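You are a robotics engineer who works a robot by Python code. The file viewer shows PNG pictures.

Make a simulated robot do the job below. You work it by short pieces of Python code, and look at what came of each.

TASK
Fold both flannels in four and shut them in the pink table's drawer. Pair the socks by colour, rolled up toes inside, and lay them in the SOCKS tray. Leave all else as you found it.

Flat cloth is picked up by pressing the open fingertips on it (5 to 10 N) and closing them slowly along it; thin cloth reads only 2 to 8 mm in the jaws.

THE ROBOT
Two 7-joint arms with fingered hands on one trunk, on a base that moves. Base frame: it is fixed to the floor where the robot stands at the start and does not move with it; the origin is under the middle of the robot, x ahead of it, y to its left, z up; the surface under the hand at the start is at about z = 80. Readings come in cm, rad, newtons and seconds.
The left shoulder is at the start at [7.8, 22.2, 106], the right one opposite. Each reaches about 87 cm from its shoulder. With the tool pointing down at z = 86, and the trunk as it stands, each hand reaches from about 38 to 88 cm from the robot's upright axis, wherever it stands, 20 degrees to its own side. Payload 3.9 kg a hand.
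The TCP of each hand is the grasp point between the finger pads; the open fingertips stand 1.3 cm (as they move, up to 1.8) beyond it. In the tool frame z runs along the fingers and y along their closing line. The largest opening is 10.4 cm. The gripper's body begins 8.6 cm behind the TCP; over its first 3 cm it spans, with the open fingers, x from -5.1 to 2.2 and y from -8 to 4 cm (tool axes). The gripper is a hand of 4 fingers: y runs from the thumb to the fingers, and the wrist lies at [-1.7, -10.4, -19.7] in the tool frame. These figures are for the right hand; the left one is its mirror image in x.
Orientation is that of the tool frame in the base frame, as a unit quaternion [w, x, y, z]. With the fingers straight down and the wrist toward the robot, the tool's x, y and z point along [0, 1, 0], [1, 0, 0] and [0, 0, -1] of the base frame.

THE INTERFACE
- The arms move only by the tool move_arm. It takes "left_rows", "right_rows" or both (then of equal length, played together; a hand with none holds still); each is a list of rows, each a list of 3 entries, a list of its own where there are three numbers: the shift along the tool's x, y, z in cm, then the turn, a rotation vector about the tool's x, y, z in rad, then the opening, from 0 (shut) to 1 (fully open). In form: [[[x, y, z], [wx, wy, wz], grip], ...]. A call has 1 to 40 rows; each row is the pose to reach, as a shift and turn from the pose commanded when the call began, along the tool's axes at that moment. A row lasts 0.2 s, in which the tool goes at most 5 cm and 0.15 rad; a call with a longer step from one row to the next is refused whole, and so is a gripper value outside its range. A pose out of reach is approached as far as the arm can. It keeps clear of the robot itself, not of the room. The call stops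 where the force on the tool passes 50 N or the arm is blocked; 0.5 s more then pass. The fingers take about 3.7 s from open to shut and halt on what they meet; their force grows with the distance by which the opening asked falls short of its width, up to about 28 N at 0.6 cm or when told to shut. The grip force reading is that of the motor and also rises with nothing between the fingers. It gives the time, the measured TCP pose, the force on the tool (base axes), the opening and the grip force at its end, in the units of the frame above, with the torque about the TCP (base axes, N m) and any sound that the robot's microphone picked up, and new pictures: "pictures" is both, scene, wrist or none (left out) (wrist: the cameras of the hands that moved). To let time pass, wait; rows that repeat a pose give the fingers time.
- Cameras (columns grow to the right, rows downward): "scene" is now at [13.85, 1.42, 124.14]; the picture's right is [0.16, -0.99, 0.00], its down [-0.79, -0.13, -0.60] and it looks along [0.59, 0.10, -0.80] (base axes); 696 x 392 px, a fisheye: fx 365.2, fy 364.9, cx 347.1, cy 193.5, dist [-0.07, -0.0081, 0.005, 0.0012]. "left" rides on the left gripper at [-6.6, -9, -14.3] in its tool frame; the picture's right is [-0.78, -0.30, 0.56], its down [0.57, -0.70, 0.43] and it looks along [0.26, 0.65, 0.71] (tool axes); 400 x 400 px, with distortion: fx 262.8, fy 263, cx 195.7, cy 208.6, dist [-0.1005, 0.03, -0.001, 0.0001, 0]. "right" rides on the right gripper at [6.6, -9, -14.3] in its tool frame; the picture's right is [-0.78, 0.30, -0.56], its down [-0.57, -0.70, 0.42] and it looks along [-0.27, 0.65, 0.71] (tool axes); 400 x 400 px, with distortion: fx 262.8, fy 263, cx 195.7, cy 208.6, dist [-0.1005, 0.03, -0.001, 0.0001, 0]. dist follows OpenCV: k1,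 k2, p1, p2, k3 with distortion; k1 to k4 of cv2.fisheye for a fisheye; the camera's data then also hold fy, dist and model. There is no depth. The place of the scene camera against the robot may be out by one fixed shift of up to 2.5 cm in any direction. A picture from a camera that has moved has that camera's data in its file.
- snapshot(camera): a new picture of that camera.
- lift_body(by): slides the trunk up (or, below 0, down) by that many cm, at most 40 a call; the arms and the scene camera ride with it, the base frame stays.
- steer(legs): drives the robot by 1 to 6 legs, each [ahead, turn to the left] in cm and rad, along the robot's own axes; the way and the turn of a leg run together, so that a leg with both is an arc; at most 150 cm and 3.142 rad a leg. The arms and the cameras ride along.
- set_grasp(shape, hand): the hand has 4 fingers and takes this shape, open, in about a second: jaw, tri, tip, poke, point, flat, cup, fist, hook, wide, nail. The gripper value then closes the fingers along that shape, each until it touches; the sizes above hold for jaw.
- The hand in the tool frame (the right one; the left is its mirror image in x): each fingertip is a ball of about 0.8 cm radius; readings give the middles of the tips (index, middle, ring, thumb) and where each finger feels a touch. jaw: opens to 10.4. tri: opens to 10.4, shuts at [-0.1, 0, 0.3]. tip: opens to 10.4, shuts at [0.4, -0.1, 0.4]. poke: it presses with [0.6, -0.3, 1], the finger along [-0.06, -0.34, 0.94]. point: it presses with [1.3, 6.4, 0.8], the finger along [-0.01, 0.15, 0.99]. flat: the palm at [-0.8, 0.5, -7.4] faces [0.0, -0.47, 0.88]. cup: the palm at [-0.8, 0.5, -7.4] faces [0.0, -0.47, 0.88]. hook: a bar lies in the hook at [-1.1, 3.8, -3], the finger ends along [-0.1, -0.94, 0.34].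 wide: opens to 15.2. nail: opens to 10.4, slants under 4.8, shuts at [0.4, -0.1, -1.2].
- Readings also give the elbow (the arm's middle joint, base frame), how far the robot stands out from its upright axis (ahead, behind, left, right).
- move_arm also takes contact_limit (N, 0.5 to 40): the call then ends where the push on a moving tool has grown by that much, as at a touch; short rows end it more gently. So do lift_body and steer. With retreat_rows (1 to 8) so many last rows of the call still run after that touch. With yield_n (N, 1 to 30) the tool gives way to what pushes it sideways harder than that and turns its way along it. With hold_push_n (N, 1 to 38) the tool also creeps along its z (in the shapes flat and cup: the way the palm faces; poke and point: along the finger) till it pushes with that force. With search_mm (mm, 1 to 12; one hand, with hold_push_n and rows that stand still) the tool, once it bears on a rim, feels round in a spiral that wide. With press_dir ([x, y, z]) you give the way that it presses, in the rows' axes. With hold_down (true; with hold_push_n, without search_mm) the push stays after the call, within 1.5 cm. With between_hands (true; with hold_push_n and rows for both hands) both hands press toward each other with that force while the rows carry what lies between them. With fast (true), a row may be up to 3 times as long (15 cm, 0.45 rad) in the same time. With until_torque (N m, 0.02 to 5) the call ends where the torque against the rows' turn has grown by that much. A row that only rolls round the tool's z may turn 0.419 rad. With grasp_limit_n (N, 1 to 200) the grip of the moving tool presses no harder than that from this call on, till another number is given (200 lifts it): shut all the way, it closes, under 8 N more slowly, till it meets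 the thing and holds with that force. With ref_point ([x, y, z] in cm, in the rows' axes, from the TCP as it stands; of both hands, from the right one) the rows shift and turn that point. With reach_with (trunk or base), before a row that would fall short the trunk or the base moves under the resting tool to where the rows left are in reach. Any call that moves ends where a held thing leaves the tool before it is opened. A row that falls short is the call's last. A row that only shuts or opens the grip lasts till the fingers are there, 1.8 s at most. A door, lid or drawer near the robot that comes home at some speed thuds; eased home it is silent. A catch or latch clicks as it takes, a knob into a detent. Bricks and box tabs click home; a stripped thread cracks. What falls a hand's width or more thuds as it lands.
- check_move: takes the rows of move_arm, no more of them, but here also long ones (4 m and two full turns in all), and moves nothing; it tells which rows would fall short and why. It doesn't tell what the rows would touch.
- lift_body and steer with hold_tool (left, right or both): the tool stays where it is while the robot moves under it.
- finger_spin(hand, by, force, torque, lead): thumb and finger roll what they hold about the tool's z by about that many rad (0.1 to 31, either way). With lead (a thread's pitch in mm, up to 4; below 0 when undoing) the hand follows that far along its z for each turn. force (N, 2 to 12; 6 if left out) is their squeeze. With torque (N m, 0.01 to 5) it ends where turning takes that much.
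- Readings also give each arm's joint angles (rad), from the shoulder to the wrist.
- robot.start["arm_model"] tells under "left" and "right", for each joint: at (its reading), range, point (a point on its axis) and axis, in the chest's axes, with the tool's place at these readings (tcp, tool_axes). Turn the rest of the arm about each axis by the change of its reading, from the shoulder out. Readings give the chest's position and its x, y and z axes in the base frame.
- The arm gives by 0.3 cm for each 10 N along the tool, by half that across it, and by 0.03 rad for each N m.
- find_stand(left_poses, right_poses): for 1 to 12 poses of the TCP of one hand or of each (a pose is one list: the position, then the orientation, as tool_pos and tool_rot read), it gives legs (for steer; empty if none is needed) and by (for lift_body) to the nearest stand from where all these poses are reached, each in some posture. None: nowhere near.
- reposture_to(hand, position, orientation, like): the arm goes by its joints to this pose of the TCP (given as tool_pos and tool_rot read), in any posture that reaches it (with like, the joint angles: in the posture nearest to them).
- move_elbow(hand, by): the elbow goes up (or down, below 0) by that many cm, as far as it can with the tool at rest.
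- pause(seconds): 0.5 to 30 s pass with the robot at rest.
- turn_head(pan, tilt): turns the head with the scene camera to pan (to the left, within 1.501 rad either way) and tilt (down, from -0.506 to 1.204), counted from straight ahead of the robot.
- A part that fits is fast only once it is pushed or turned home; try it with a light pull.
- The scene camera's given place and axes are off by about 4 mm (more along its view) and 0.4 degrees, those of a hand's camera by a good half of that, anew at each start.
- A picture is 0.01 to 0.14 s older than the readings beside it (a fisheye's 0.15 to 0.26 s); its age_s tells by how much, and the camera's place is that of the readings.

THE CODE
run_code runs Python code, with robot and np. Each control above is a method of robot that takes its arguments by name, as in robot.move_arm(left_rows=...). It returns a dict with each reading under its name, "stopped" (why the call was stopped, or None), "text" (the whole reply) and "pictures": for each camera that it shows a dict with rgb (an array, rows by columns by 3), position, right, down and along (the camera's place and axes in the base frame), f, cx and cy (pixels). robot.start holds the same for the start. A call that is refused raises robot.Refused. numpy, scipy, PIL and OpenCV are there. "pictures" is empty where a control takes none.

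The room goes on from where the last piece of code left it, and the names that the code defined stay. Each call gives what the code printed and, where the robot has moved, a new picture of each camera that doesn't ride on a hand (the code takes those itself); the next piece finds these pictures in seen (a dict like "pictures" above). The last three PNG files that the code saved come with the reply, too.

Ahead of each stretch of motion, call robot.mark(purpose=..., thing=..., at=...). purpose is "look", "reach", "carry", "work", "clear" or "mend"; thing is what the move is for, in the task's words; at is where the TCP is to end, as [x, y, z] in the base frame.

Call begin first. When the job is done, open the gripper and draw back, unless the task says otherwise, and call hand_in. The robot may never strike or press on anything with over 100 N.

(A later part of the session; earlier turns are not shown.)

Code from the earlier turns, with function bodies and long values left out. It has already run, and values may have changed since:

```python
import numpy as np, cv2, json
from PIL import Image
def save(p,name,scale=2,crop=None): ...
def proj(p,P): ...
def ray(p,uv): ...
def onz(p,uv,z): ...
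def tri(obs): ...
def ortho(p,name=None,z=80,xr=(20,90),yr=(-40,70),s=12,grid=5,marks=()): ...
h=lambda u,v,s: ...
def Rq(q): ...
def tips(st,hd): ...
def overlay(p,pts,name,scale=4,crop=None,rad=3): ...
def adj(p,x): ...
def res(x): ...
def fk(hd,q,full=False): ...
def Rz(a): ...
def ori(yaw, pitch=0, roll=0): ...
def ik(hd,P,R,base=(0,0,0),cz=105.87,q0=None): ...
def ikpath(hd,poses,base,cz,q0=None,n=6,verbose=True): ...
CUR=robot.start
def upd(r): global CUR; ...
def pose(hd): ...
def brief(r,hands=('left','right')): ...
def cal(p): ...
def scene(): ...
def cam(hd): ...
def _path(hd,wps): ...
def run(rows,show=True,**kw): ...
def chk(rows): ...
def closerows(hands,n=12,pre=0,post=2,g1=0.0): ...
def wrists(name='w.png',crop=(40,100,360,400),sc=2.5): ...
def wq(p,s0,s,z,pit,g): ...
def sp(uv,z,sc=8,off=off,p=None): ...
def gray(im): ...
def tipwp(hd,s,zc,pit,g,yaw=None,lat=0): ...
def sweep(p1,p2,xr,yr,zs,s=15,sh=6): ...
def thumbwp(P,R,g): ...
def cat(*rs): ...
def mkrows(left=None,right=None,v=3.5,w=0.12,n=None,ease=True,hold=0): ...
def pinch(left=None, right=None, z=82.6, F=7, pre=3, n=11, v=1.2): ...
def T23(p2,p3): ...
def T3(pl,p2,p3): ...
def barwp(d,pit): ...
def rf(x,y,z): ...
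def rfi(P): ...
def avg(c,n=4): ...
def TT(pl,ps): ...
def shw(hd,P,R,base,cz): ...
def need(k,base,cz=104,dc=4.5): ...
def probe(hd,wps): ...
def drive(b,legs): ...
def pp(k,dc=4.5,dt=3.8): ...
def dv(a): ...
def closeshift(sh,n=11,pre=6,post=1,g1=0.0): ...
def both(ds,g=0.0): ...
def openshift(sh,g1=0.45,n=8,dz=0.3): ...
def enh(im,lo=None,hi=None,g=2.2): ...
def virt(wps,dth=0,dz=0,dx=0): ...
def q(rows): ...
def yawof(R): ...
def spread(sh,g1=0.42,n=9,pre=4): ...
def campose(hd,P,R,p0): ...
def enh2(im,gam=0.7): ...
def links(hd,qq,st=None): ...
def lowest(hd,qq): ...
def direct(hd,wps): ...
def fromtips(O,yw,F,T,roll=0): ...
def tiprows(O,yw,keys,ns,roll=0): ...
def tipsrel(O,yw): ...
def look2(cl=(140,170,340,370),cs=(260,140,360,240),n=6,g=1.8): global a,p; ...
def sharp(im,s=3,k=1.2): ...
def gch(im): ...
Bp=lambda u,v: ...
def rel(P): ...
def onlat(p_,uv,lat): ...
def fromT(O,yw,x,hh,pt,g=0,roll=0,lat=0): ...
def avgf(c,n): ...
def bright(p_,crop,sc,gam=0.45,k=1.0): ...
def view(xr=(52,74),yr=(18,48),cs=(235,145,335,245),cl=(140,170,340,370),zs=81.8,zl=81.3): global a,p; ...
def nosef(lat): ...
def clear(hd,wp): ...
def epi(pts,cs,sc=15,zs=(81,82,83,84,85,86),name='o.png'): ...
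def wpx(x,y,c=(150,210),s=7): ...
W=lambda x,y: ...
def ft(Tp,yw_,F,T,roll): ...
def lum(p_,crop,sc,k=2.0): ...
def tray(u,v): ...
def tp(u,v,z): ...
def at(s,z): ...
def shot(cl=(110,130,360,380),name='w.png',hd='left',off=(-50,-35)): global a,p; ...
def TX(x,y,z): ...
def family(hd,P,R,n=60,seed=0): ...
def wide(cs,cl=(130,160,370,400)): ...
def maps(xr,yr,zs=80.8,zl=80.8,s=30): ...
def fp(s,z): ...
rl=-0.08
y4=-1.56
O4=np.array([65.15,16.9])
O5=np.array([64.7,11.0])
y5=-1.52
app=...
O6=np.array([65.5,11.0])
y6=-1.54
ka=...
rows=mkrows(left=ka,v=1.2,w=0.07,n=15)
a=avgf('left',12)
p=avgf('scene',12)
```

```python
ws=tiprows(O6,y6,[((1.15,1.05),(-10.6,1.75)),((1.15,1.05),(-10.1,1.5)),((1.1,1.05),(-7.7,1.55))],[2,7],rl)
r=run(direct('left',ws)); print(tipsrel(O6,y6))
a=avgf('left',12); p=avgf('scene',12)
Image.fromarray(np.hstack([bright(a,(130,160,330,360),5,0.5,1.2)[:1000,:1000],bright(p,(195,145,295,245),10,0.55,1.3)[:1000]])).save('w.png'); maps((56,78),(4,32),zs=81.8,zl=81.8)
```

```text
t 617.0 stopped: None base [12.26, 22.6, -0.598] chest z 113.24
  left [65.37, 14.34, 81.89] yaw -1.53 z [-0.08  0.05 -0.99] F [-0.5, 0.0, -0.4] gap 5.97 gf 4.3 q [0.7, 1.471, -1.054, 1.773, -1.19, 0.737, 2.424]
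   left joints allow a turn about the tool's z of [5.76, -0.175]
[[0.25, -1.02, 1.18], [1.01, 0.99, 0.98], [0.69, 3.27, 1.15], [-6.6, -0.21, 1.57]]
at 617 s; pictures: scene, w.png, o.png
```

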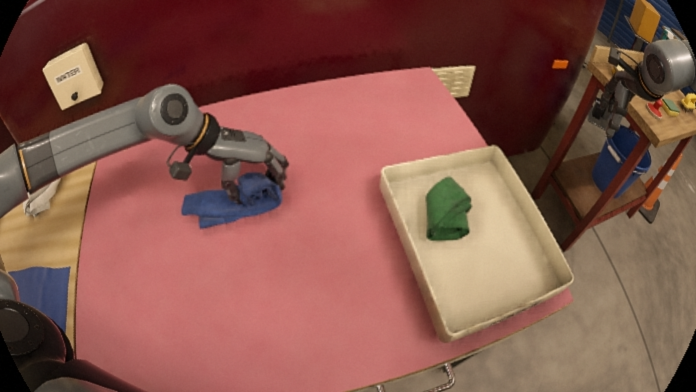

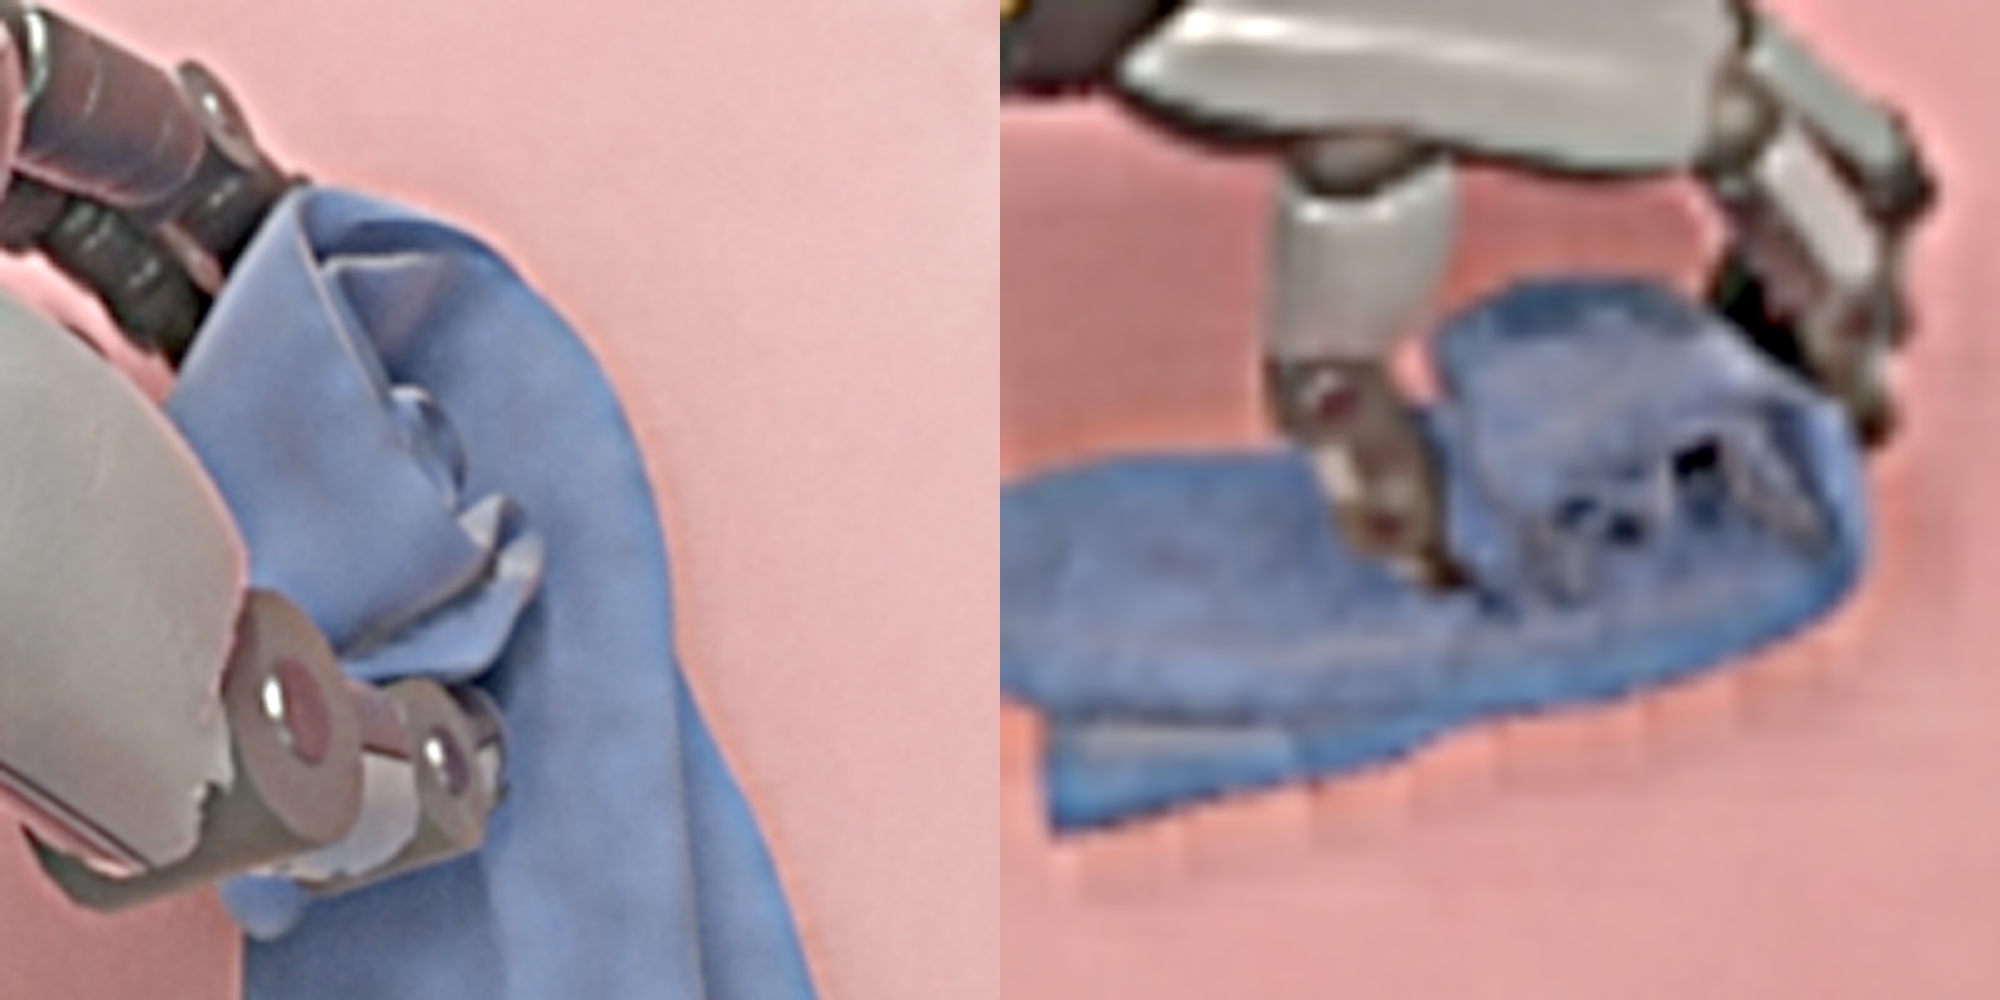

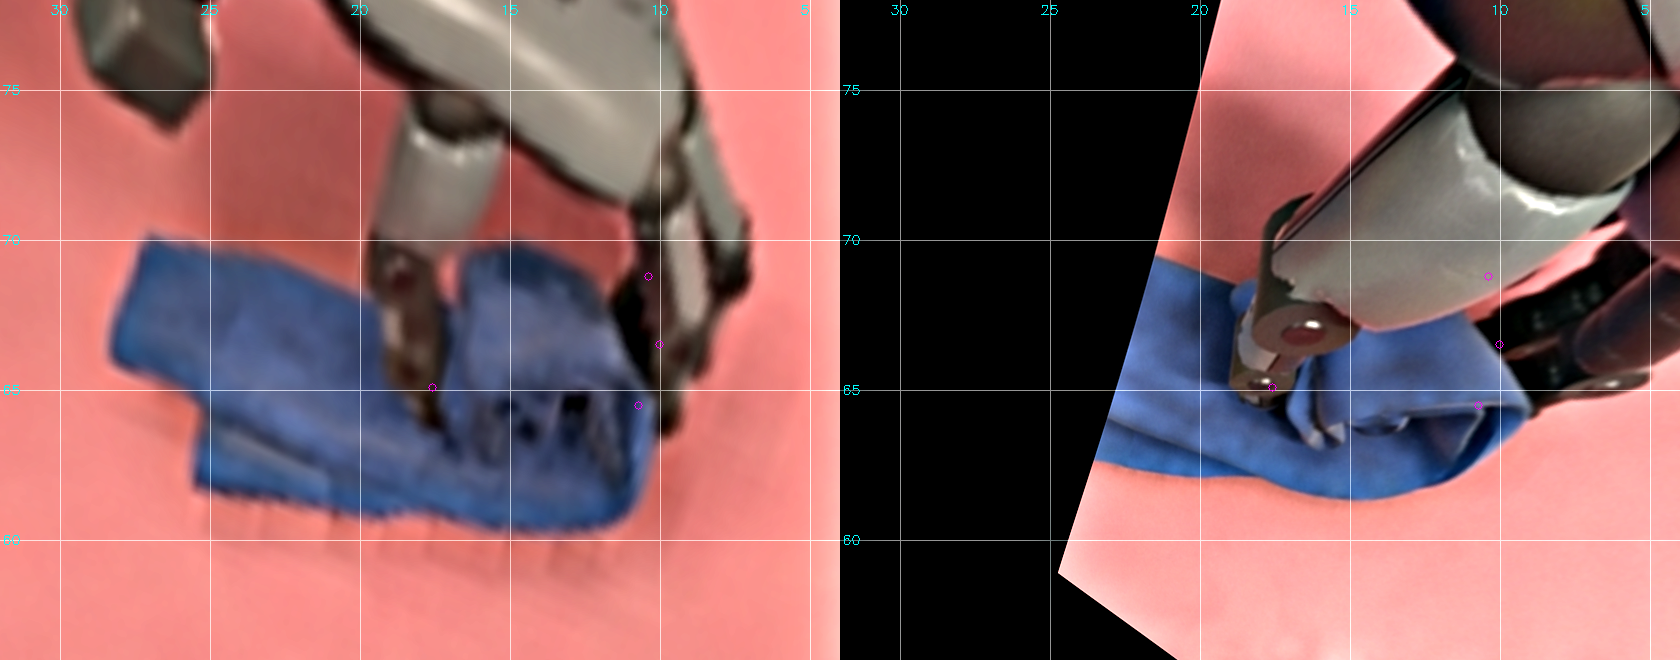

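```python
O7=np.array([65.2,10.9]); y7=-1.56
ka=[fromtips(O6,y6,(1.1,1.05),(-7.9,1.9),rl),fromtips(O6,y6,(1.3,1.03),(-7.9,3.9),rl),fromtips(O7,y7,(1.5,1.03),(-6,5.5),rl),fromtips(O7,y7,(1.7,1.03),(-3.3,5.1),rl)]
rows=mkrows(left=ka,v=1.0,w=0.07); print(len(rows['left_rows']),q(rows)); print(clear('left',ka))
robot.mark(purpose='reach',thing='blue socks: rear of the packet',at=ka[-1][0].round(1).tolist())
r=run(rows); print(tipsrel(O7,y7))
a=avgf('left',12); p=avgf('scene',12)
Image.fromarray(np.hstack([bright(a,(150,200,350,400),5,0.5,1.2)[:1000],bright(p,(200,145,300,245),10,0.55,1.3)[:1000]])).save('w.png'); maps((56,78),(4,32),zs=81.8,zl=82.3)
```

```text
12 OK
[65.4 14.4 82.1] [ 0.73  1.47 -1.07  1.77 -1.22  0.77  2.46] 0.0 0.0 margin 0.54 low 15.4 elbow z 112.6
[65.4 14.2 83. ] [ 0.91  1.38 -1.14  1.72 -1.4   1.01  2.68] 0.0 0.0 margin 0.32 low 19.3 elbow z 112.8
[65.2 13.  83.8] [ 1.08  1.21 -1.21  1.6  -1.52  1.28  2.81] 0.0 0.0 margin 0.19 low 21.5 elbow z 112.5
[65.2 11.5 83.6] [ 1.17  1.07 -1.27  1.47 -1.57  1.42  2.86] 0.01 0.0 margin 0.14 low 21.2 elbow z 112.0
15.4
t 620.3 stopped: None base [12.26, 22.6, -0.598] chest z 113.24
  left [65.22, 11.44, 83.54] yaw -1.51 z [-0.09  0.63 -0.77] F [-0.5, 0.4, -0.9] gap 5.07 gf 0.3 q [1.173, 1.049, -1.276, 1.457, -1.573, 1.431, 2.862]
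   left joints allow a turn about the tool's z of [1.396, 0.0]
[[1.69, -1.01, 1.05], [1.6, 1.13, 0.91], [1.64, 3.24, 0.99], [-3.33, 0.01, 5.24]]
at 620 s; pictures: scene, w.png, o.png
```

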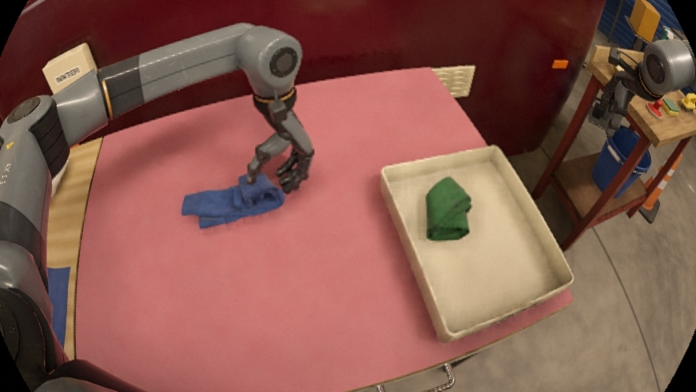

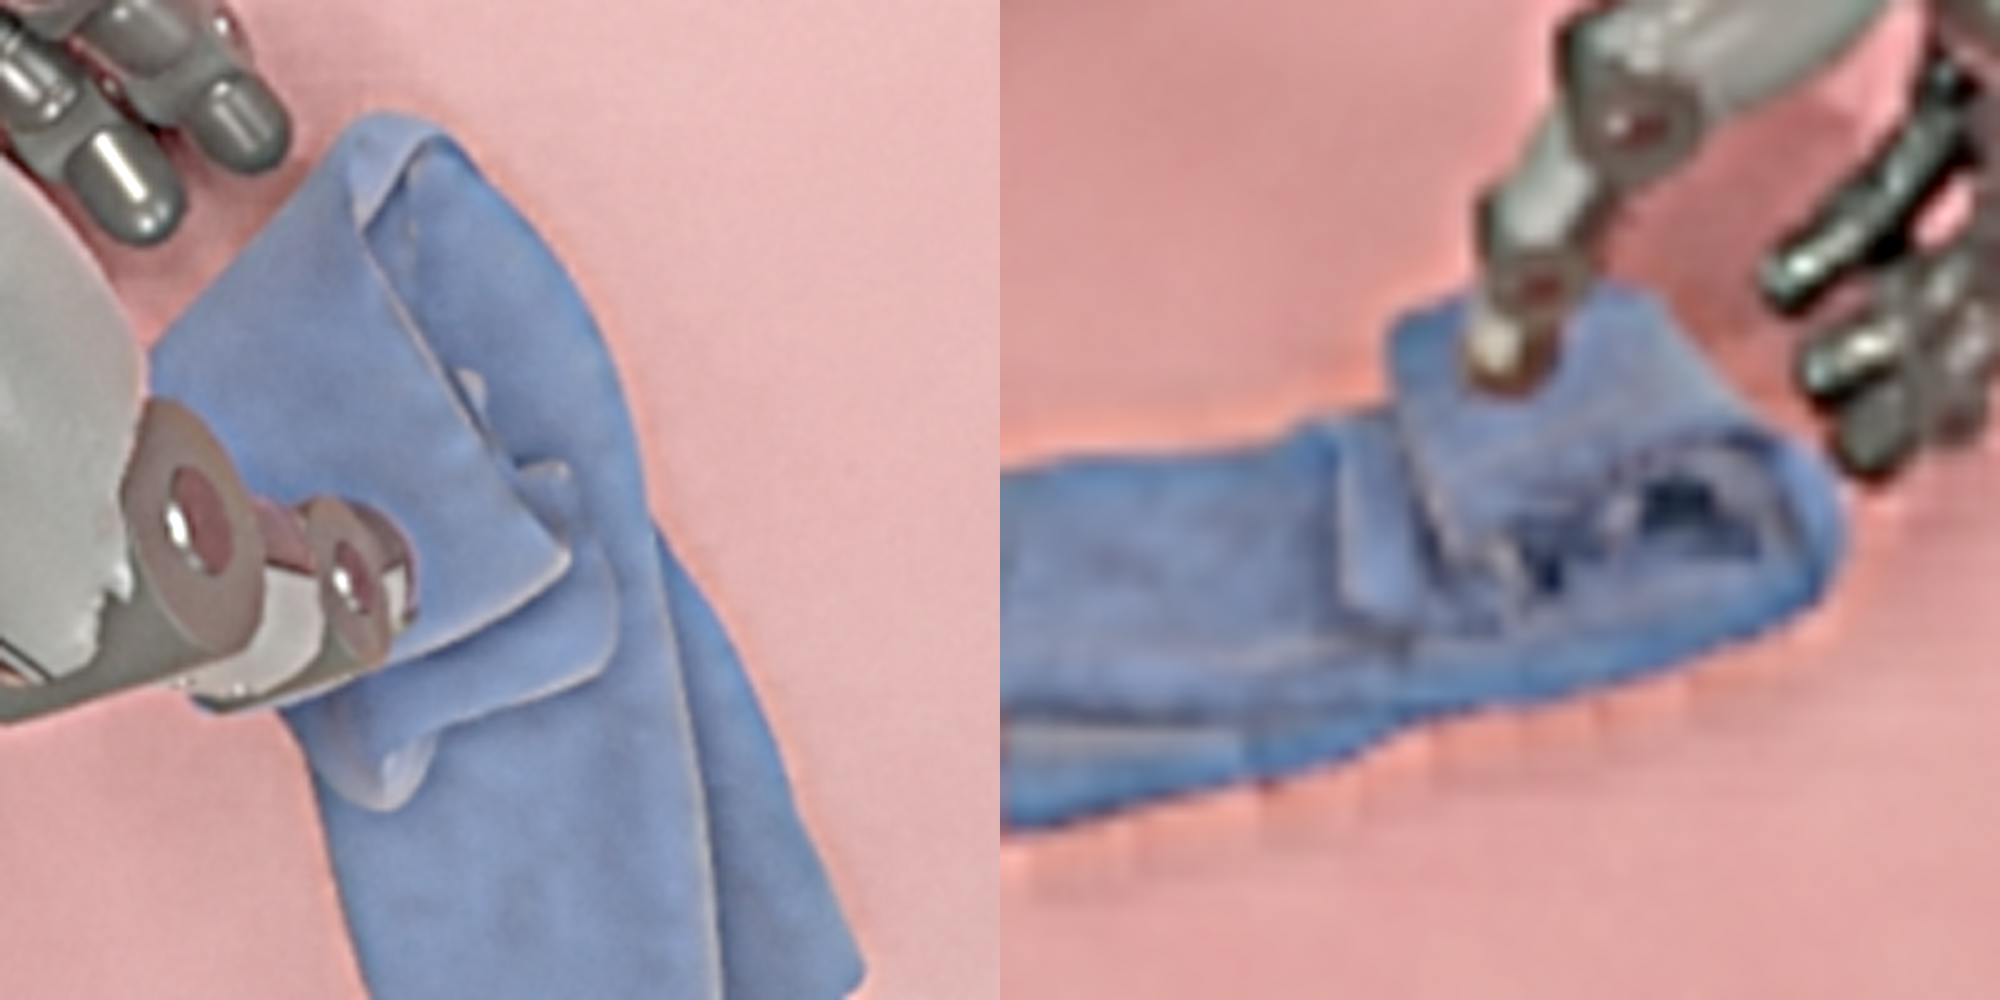

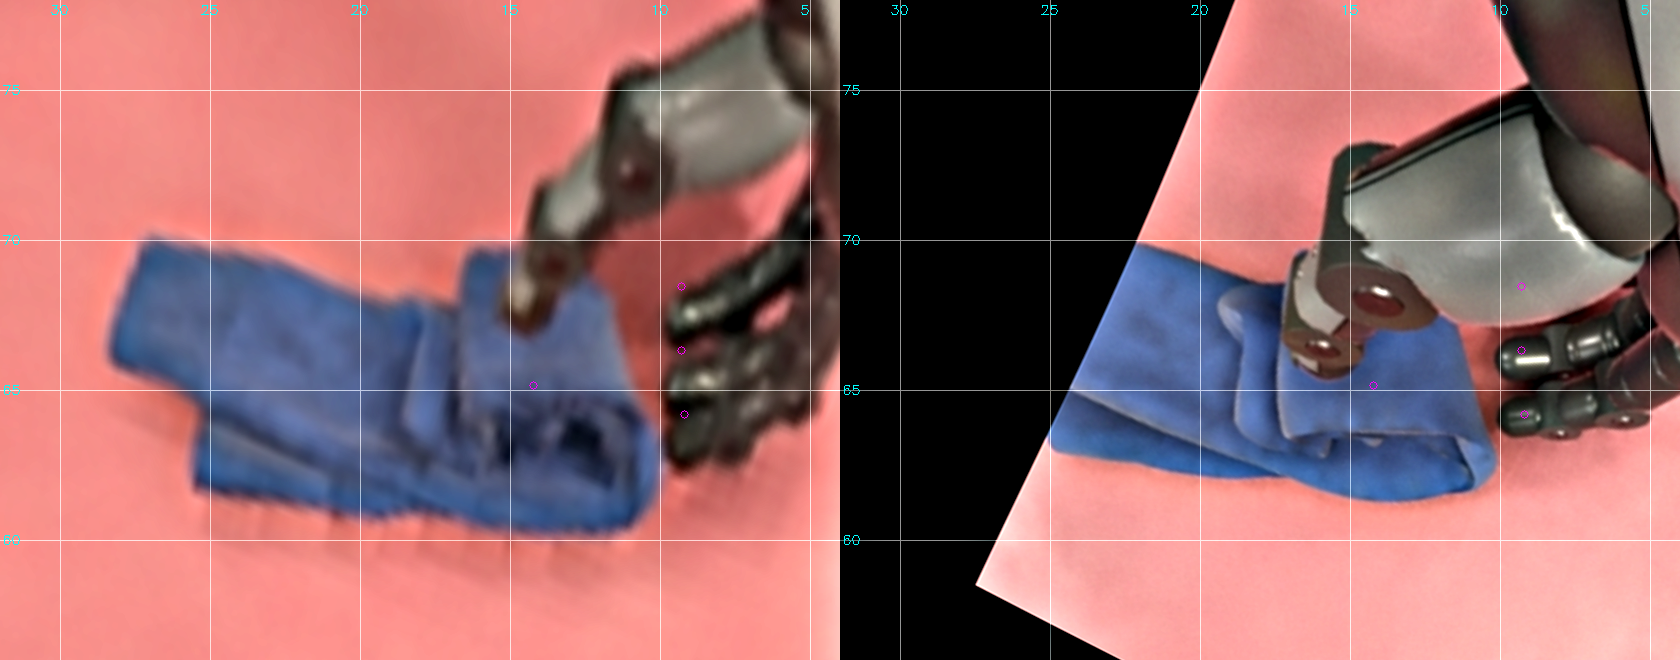

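```python
sk=[((1.7,1.03),(-3.3,5.1)),((1.3,1.05),(-3.1,4.1)),((0.85,1.05),(-3.05,3.45)),((0.35,1.05),(-3.1,3.05)),((-0.15,1.05),(-3.2,2.85)),((-0.6,1.1),(-3.3,2.85)),((-1.1,1.2),(-3.45,2.9)),((-1.6,1.45),(-3.55,3.1)),((-2.05,1.95),(-3.6,3.3))]
ws=tiprows(O7,y7,sk[:6],[2,2,2,2,2],rl)
rows=direct('left',ws); print(q(rows))
r=run(rows,grasp_limit_n=8); print(tipsrel(O7,y7))
a=avgf('left',12); p=avgf('scene',12)
Image.fromarray(np.hstack([bright(a,(150,200,350,400),5,0.5,1.2)[:1000],bright(p,(200,145,300,245),10,0.55,1.3)[:1000]])).save('w.png'); maps((56,78),(4,32),zs=81.8,zl=82.3)
```

```text
OK
t 622.8 stopped: None base [12.26, 22.6, -0.598] chest z 113.4
  left [65.25, 12.62, 82.54] yaw -1.52 z [-0.09  0.54 -0.84] F [-0.6, 0.0, -0.1] gap 1.68 gf 8.2 q [1.105, 1.154, -1.258, 1.55, -1.538, 1.29, 2.819]
   left joints allow a turn about the tool's z of [1.571, 0.0]
[[-0.8, -0.68, 1.5], [-0.56, 1.21, 1.1], [-0.89, 3.05, 1.4], [-2.76, -0.06, 2.93]]
at 623 s; pictures: scene, w.png, o.png
```

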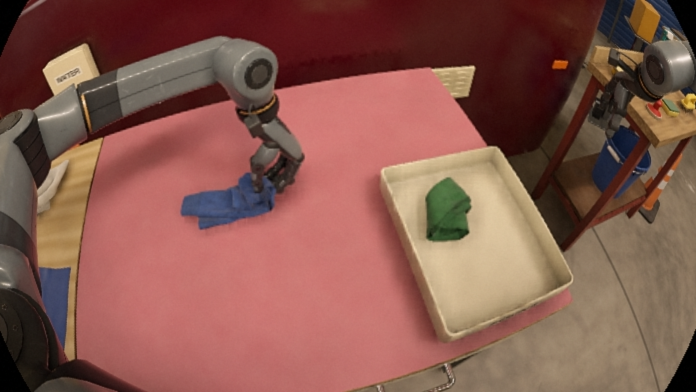

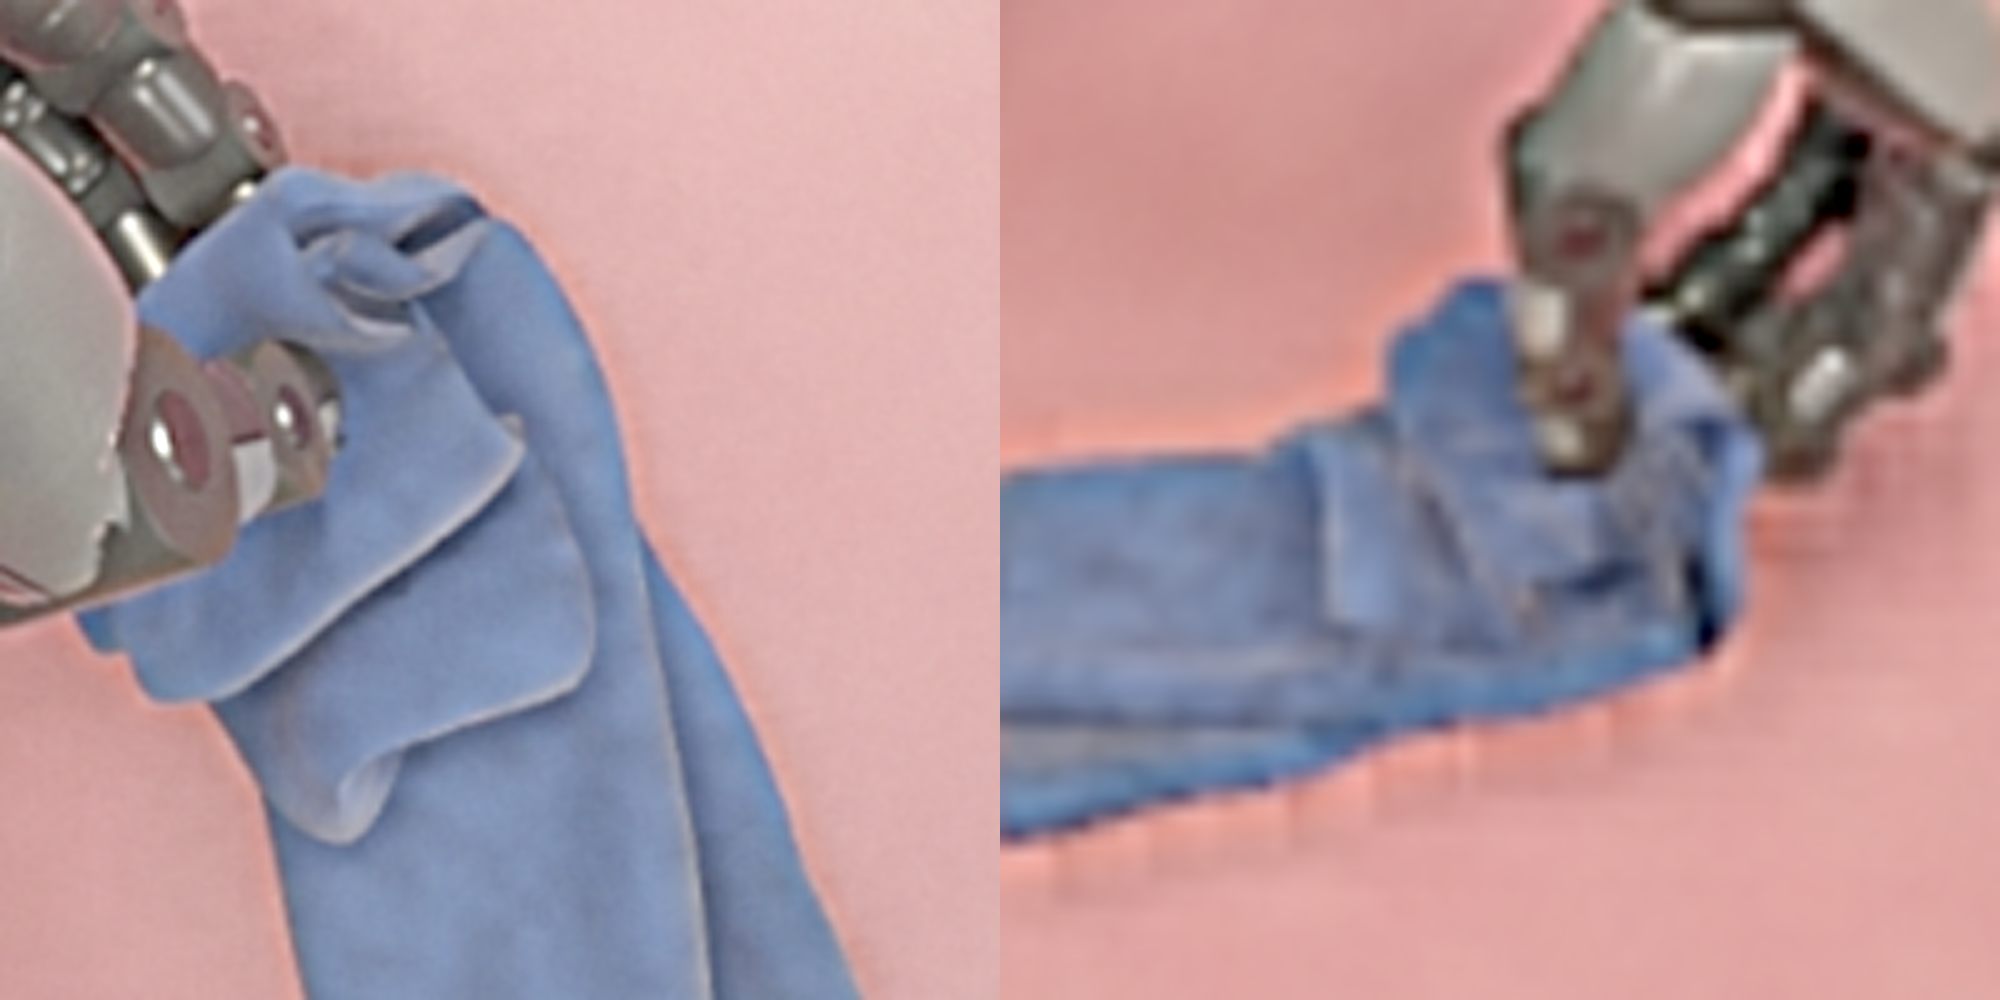

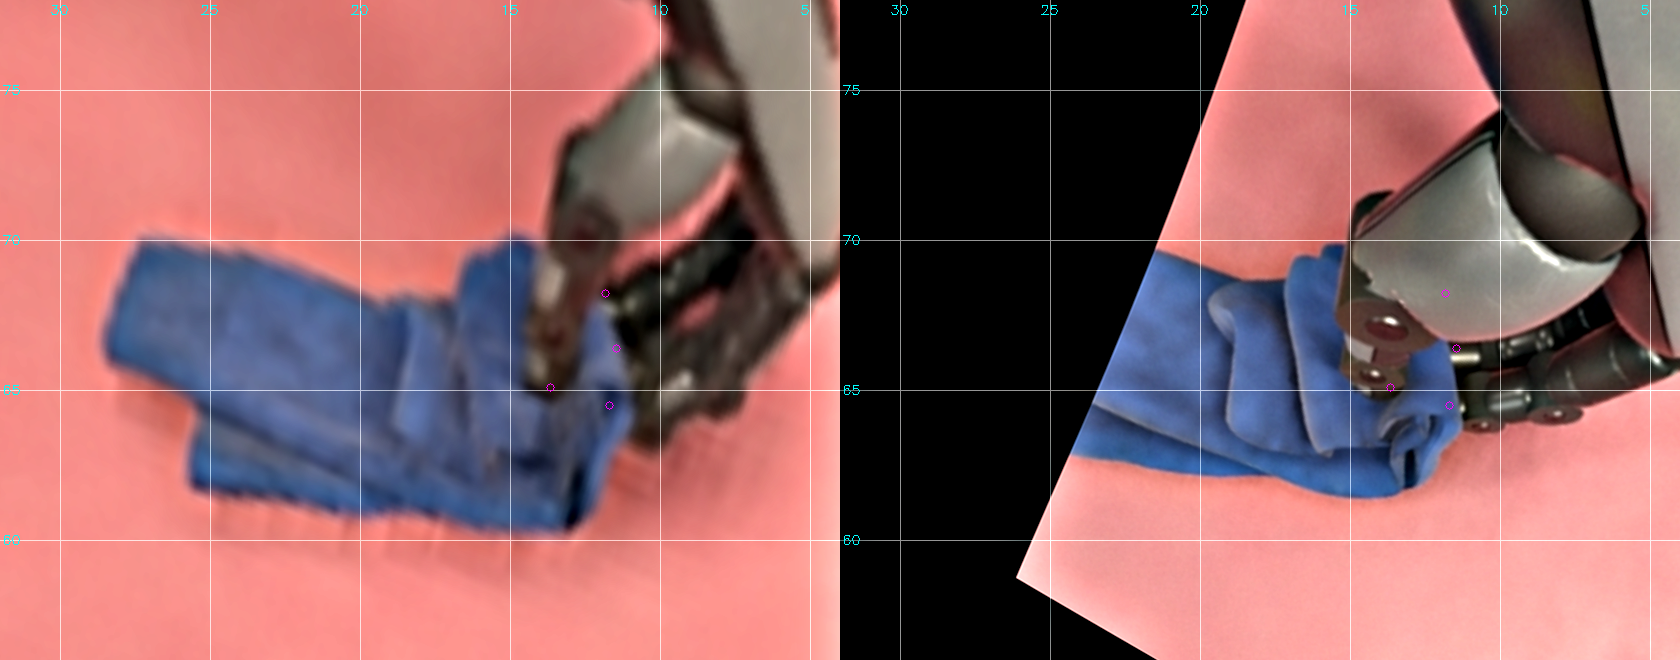

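```python
ws=tiprows(O7,y7,[sk[5],((-1.15,1.25),(-3.35,2.95)),((-1.6,1.7),(-3.3,3.15))],[2,2],rl)
r=run(direct('left',ws+[(ws[-1][0],ws[-1][1],0)]*2),grasp_limit_n=9); print(tipsrel(O7,y7))
flip=[((65.25,14.8,85.9),ori(-1.57,-0.35,-0.05),0),((65.3,17.0,87.7),ori(-1.6,0.2,-0.02),0),((65.5,19.4,87.9),ori(-1.67,0.7),0),((65.7,21.8,86.7),ori(-1.73,0.75),0),((65.9,23.8,84.8),ori(-1.76,0.67),0),((66.0,24.5,83.3),ori(-1.76,0.58),0)]
mn=clear('left',flip); rows=mkrows(left=flip[:4],v=1.0,w=0.08); print(len(rows['left_rows']),q(rows))
assert mn>2
robot.mark(purpose='work',thing='blue socks: last turn of the roll',at=np.round(flip[-1][0],1).tolist())
r=run(rows); print(lowest('left',CUR['left_joint angles']))
a=avgf('left',20); p=avgf('scene',12)
Image.fromarray(np.hstack([bright(a,(130,180,330,380),5,0.45,1.2),bright(p,(165,135,265,235),10,0.55)[:1000]])).save('w.png'); maps((56,78),(8,36),zs=81.3,zl=81.3)
```

```text
t 624.8 stopped: None base [12.26, 22.6, -0.598] chest z 113.4
  left [65.13, 13.12, 82.86] yaw -1.51 z [-0.09  0.65 -0.76] F [-0.7, 0.2, -0.5] gap 0.93 gf 8.8 q [1.161, 1.084, -1.3, 1.485, -1.567, 1.414, 2.852]
   left_mean force [-0.72, 0.22, -0.53]
   right_mean force [0.06, 0.08, 0.22]
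   left joints allow a turn about the tool's z of [1.396, 0.0]
[[-1.68, -0.81, 1.73], [-1.56, 1.07, 1.58], [-1.89, 2.96, 2.09], [-3.2, -0.11, 3.19]]
[65.2 14.8 85.9] [ 0.99  1.42 -1.15  1.76 -1.41  1.09  2.69] 0.0 0.0 margin 0.31 low 22.8 elbow z 114.6
[65.3 17.  87.7] [ 0.42  1.76 -0.91  1.97 -0.53  0.53  1.75] 0.01 0.0 margin 0.54 low 15.3 elbow z 117.9
[65.5 19.4 87.9] [-0.11  1.69 -0.62  1.94  0.31  0.79  0.75] 0.0 0.0 margin 0.57 low 7.1 elbow z 115.0
[65.7 21.8 86.7] [-0.09  1.64 -0.68  1.82  0.25  0.95  0.75] 0.01 0.0 margin 0.69 low 4.8 elbow z 113.5
[65.9 23.8 84.8] [-0.06  1.65 -0.72  1.77  0.17  0.98  0.79] 0.0 0.0 margin 0.74 low 4.5 elbow z 113.7
[66.  24.5 83.3] [-0.04  1.67 -0.75  1.77  0.11  0.92  0.83] 0.0 0.0 margin 0.75 low 4.7 elbow z 114.2
40 OK
t 633.1 stopped: None base [12.26, 22.6, -0.598] chest z 113.28
  left [65.72, 21.77, 86.66] yaw -1.73 z [-0.11 -0.68 -0.73] F [-0.8, 0.2, 0.2] gap 0.9 gf 8.9 q [-0.129, 1.59, -0.597, 1.798, 0.169, 0.951, 0.817]
   left joints allow a turn about the tool's z of [4.538, -1.047]
(np.float64(4.5), array([-0.65,  0.24, -0.72]), np.float64(112.0))
at 635 s; pictures: scene, w.png, o.png
```

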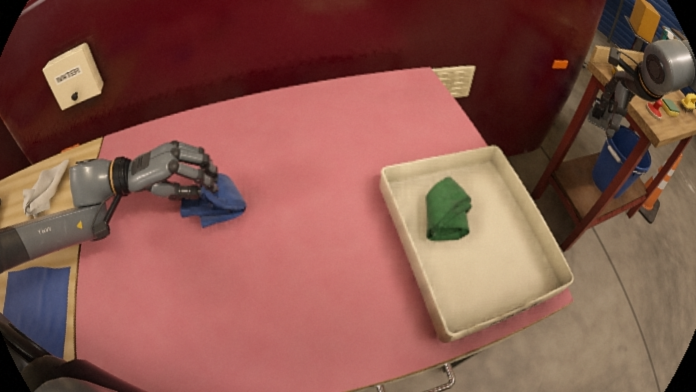

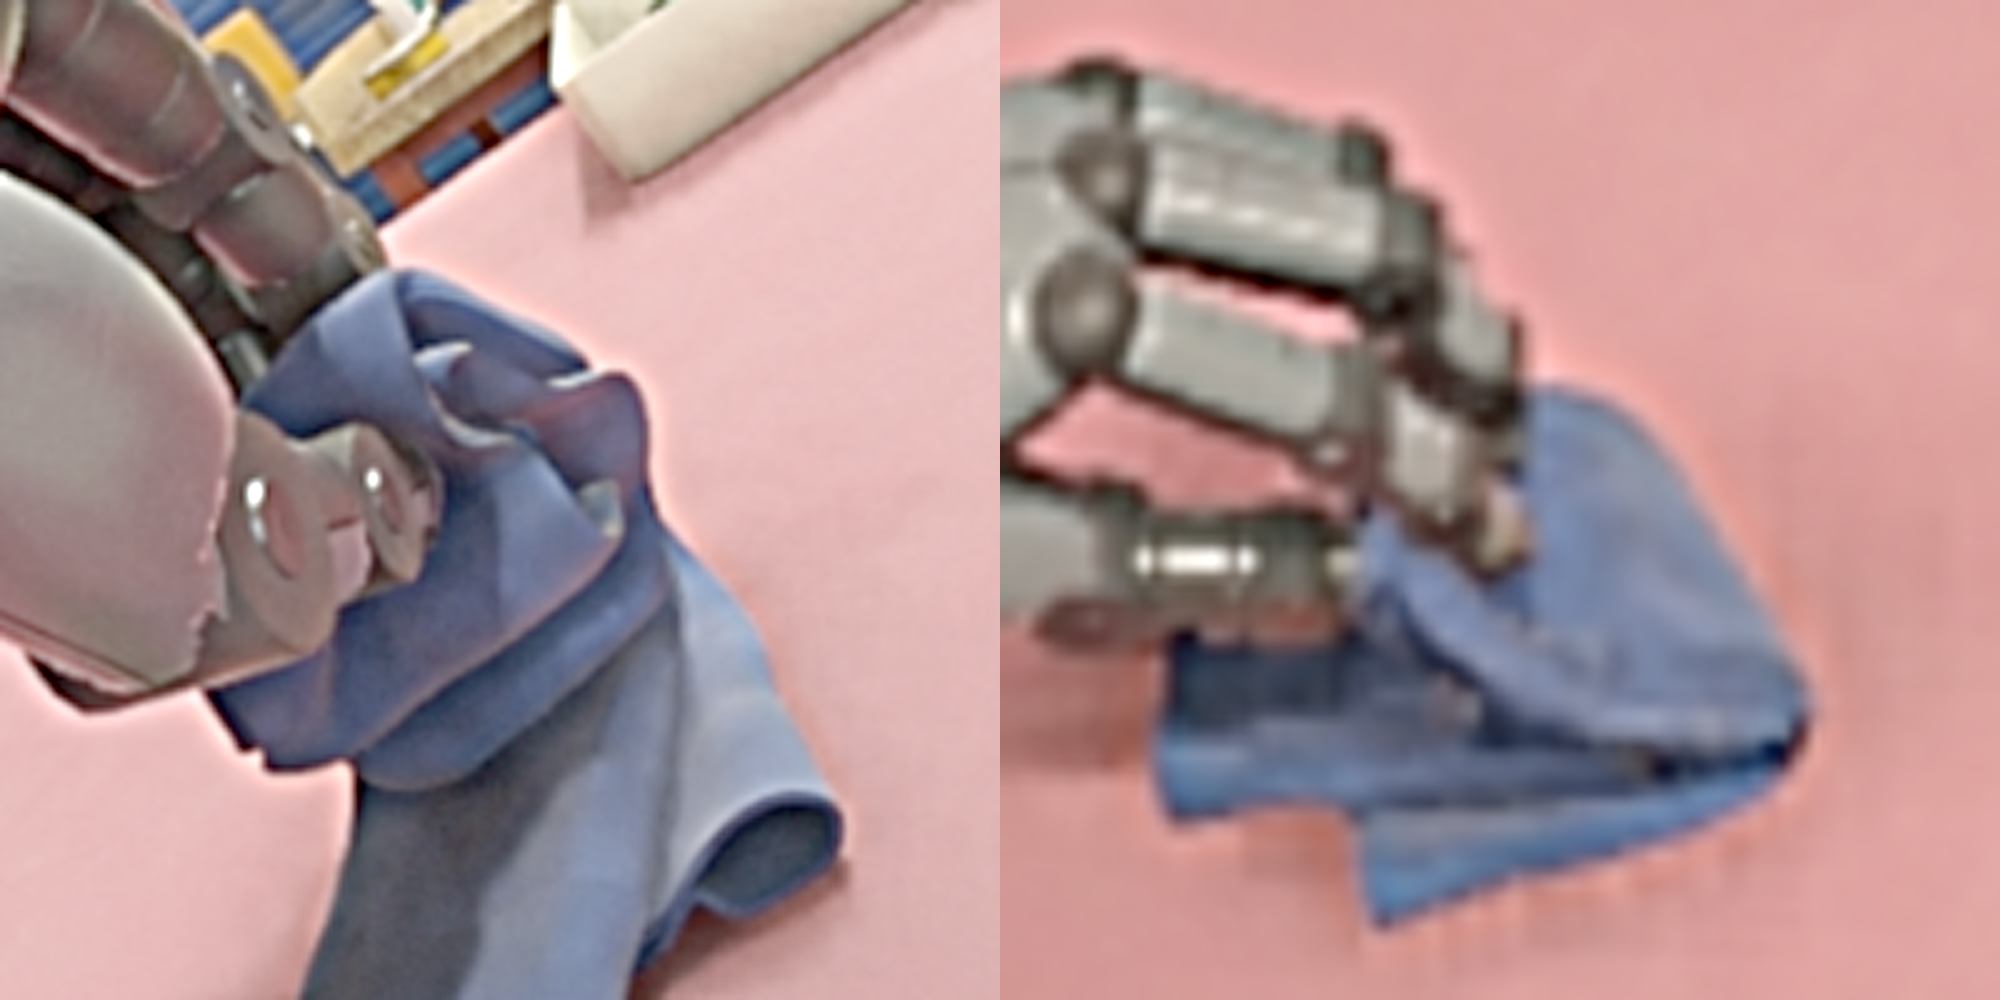

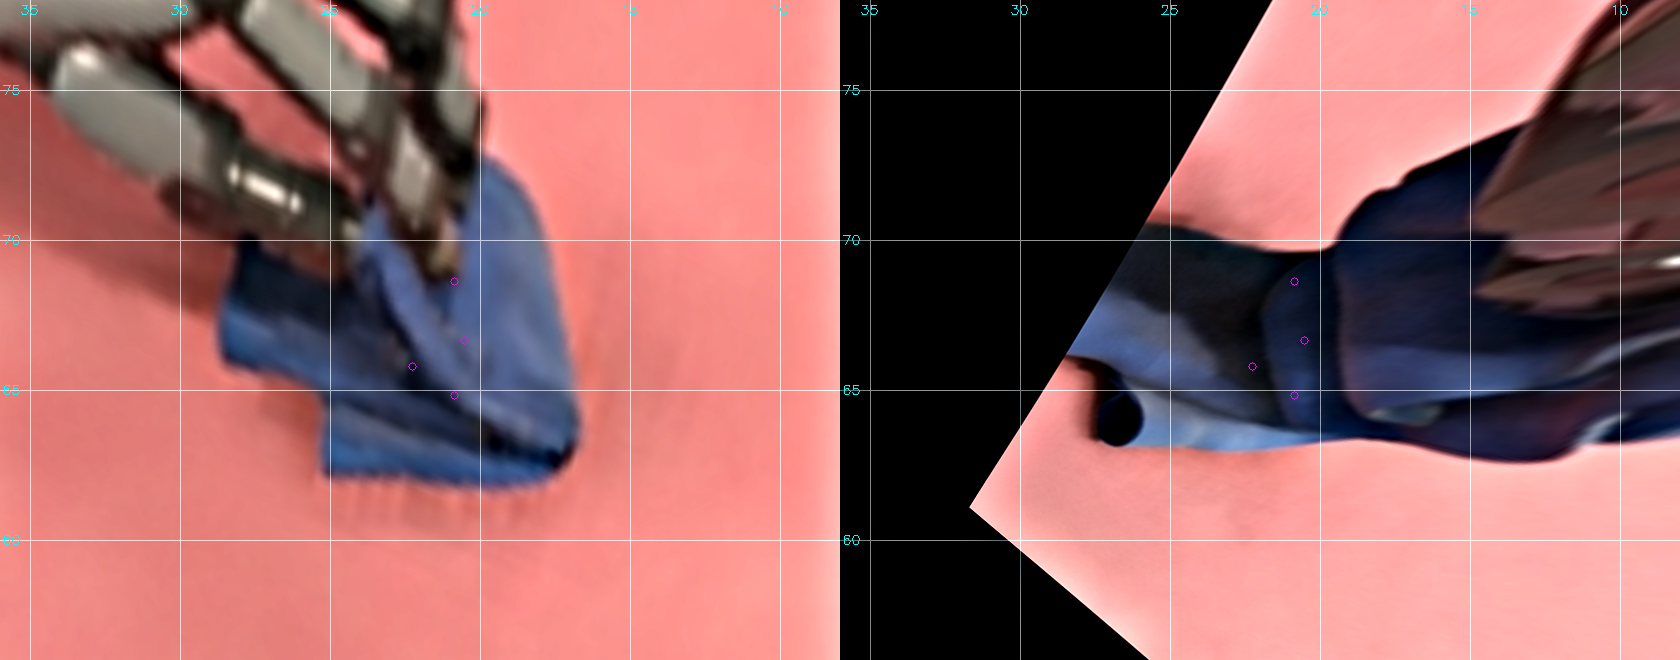

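```python
wp=[((65.9,23.8,86.0),ori(-1.75,0.73),0),((66.1,25.2,84.9),ori(-1.76,0.68),0),((66.15,25.5,84.0),ori(-1.76,0.63),0),((66.1,25.3,83.3),ori(-1.76,0.59),0)]
mn=clear('left',wp); assert mn>2
r=run(mkrows(left=wp,v=0.65,w=0.05))
a=avgf('left',20); p=avgf('scene',12)
Image.fromarray(np.hstack([bright(a,(150,190,310,350),6.25,0.4,1.4)[:1000],bright(p,(155,150,245,240),1000/90,0.5,1.3)[:1000,:1000]])).save('w.png'); maps((56,78),(10,38),zs=81.8,zl=81.3)
```

```text
[65.9 23.8 86. ] [-0.17  1.62 -0.6   1.77  0.17  1.01  0.8 ] 0.0 0.0 margin 0.75 low 4.3 elbow z 112.9
[66.1 25.2 84.9] [-0.16  1.64 -0.62  1.74  0.14  1.02  0.81] 0.0 0.0 margin 0.78 low 4.3 elbow z 113.3
[66.2 25.5 84. ] [-0.15  1.65 -0.63  1.74  0.11  0.99  0.82] 0.0 0.0 margin 0.78 low 4.4 elbow z 113.5
[66.1 25.3 83.3] [-0.13  1.65 -0.65  1.74  0.07  0.95  0.85] 0.0 0.0 margin 0.77 low 4.4 elbow z 113.5
t 637.9 stopped: None base [12.26, 22.6, -0.598] chest z 113.28
  left [66.14, 25.33, 83.39] yaw -1.76 z [-0.1  -0.55 -0.83] F [-0.9, 0.4, 0.8] gap 0.9 gf 9.0 q [-0.113, 1.639, -0.654, 1.738, 0.059, 0.951, 0.855]
   left joints allow a turn about the tool's z of [4.712, -1.745]
at 638 s; pictures: scene, w.png, o.png
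```

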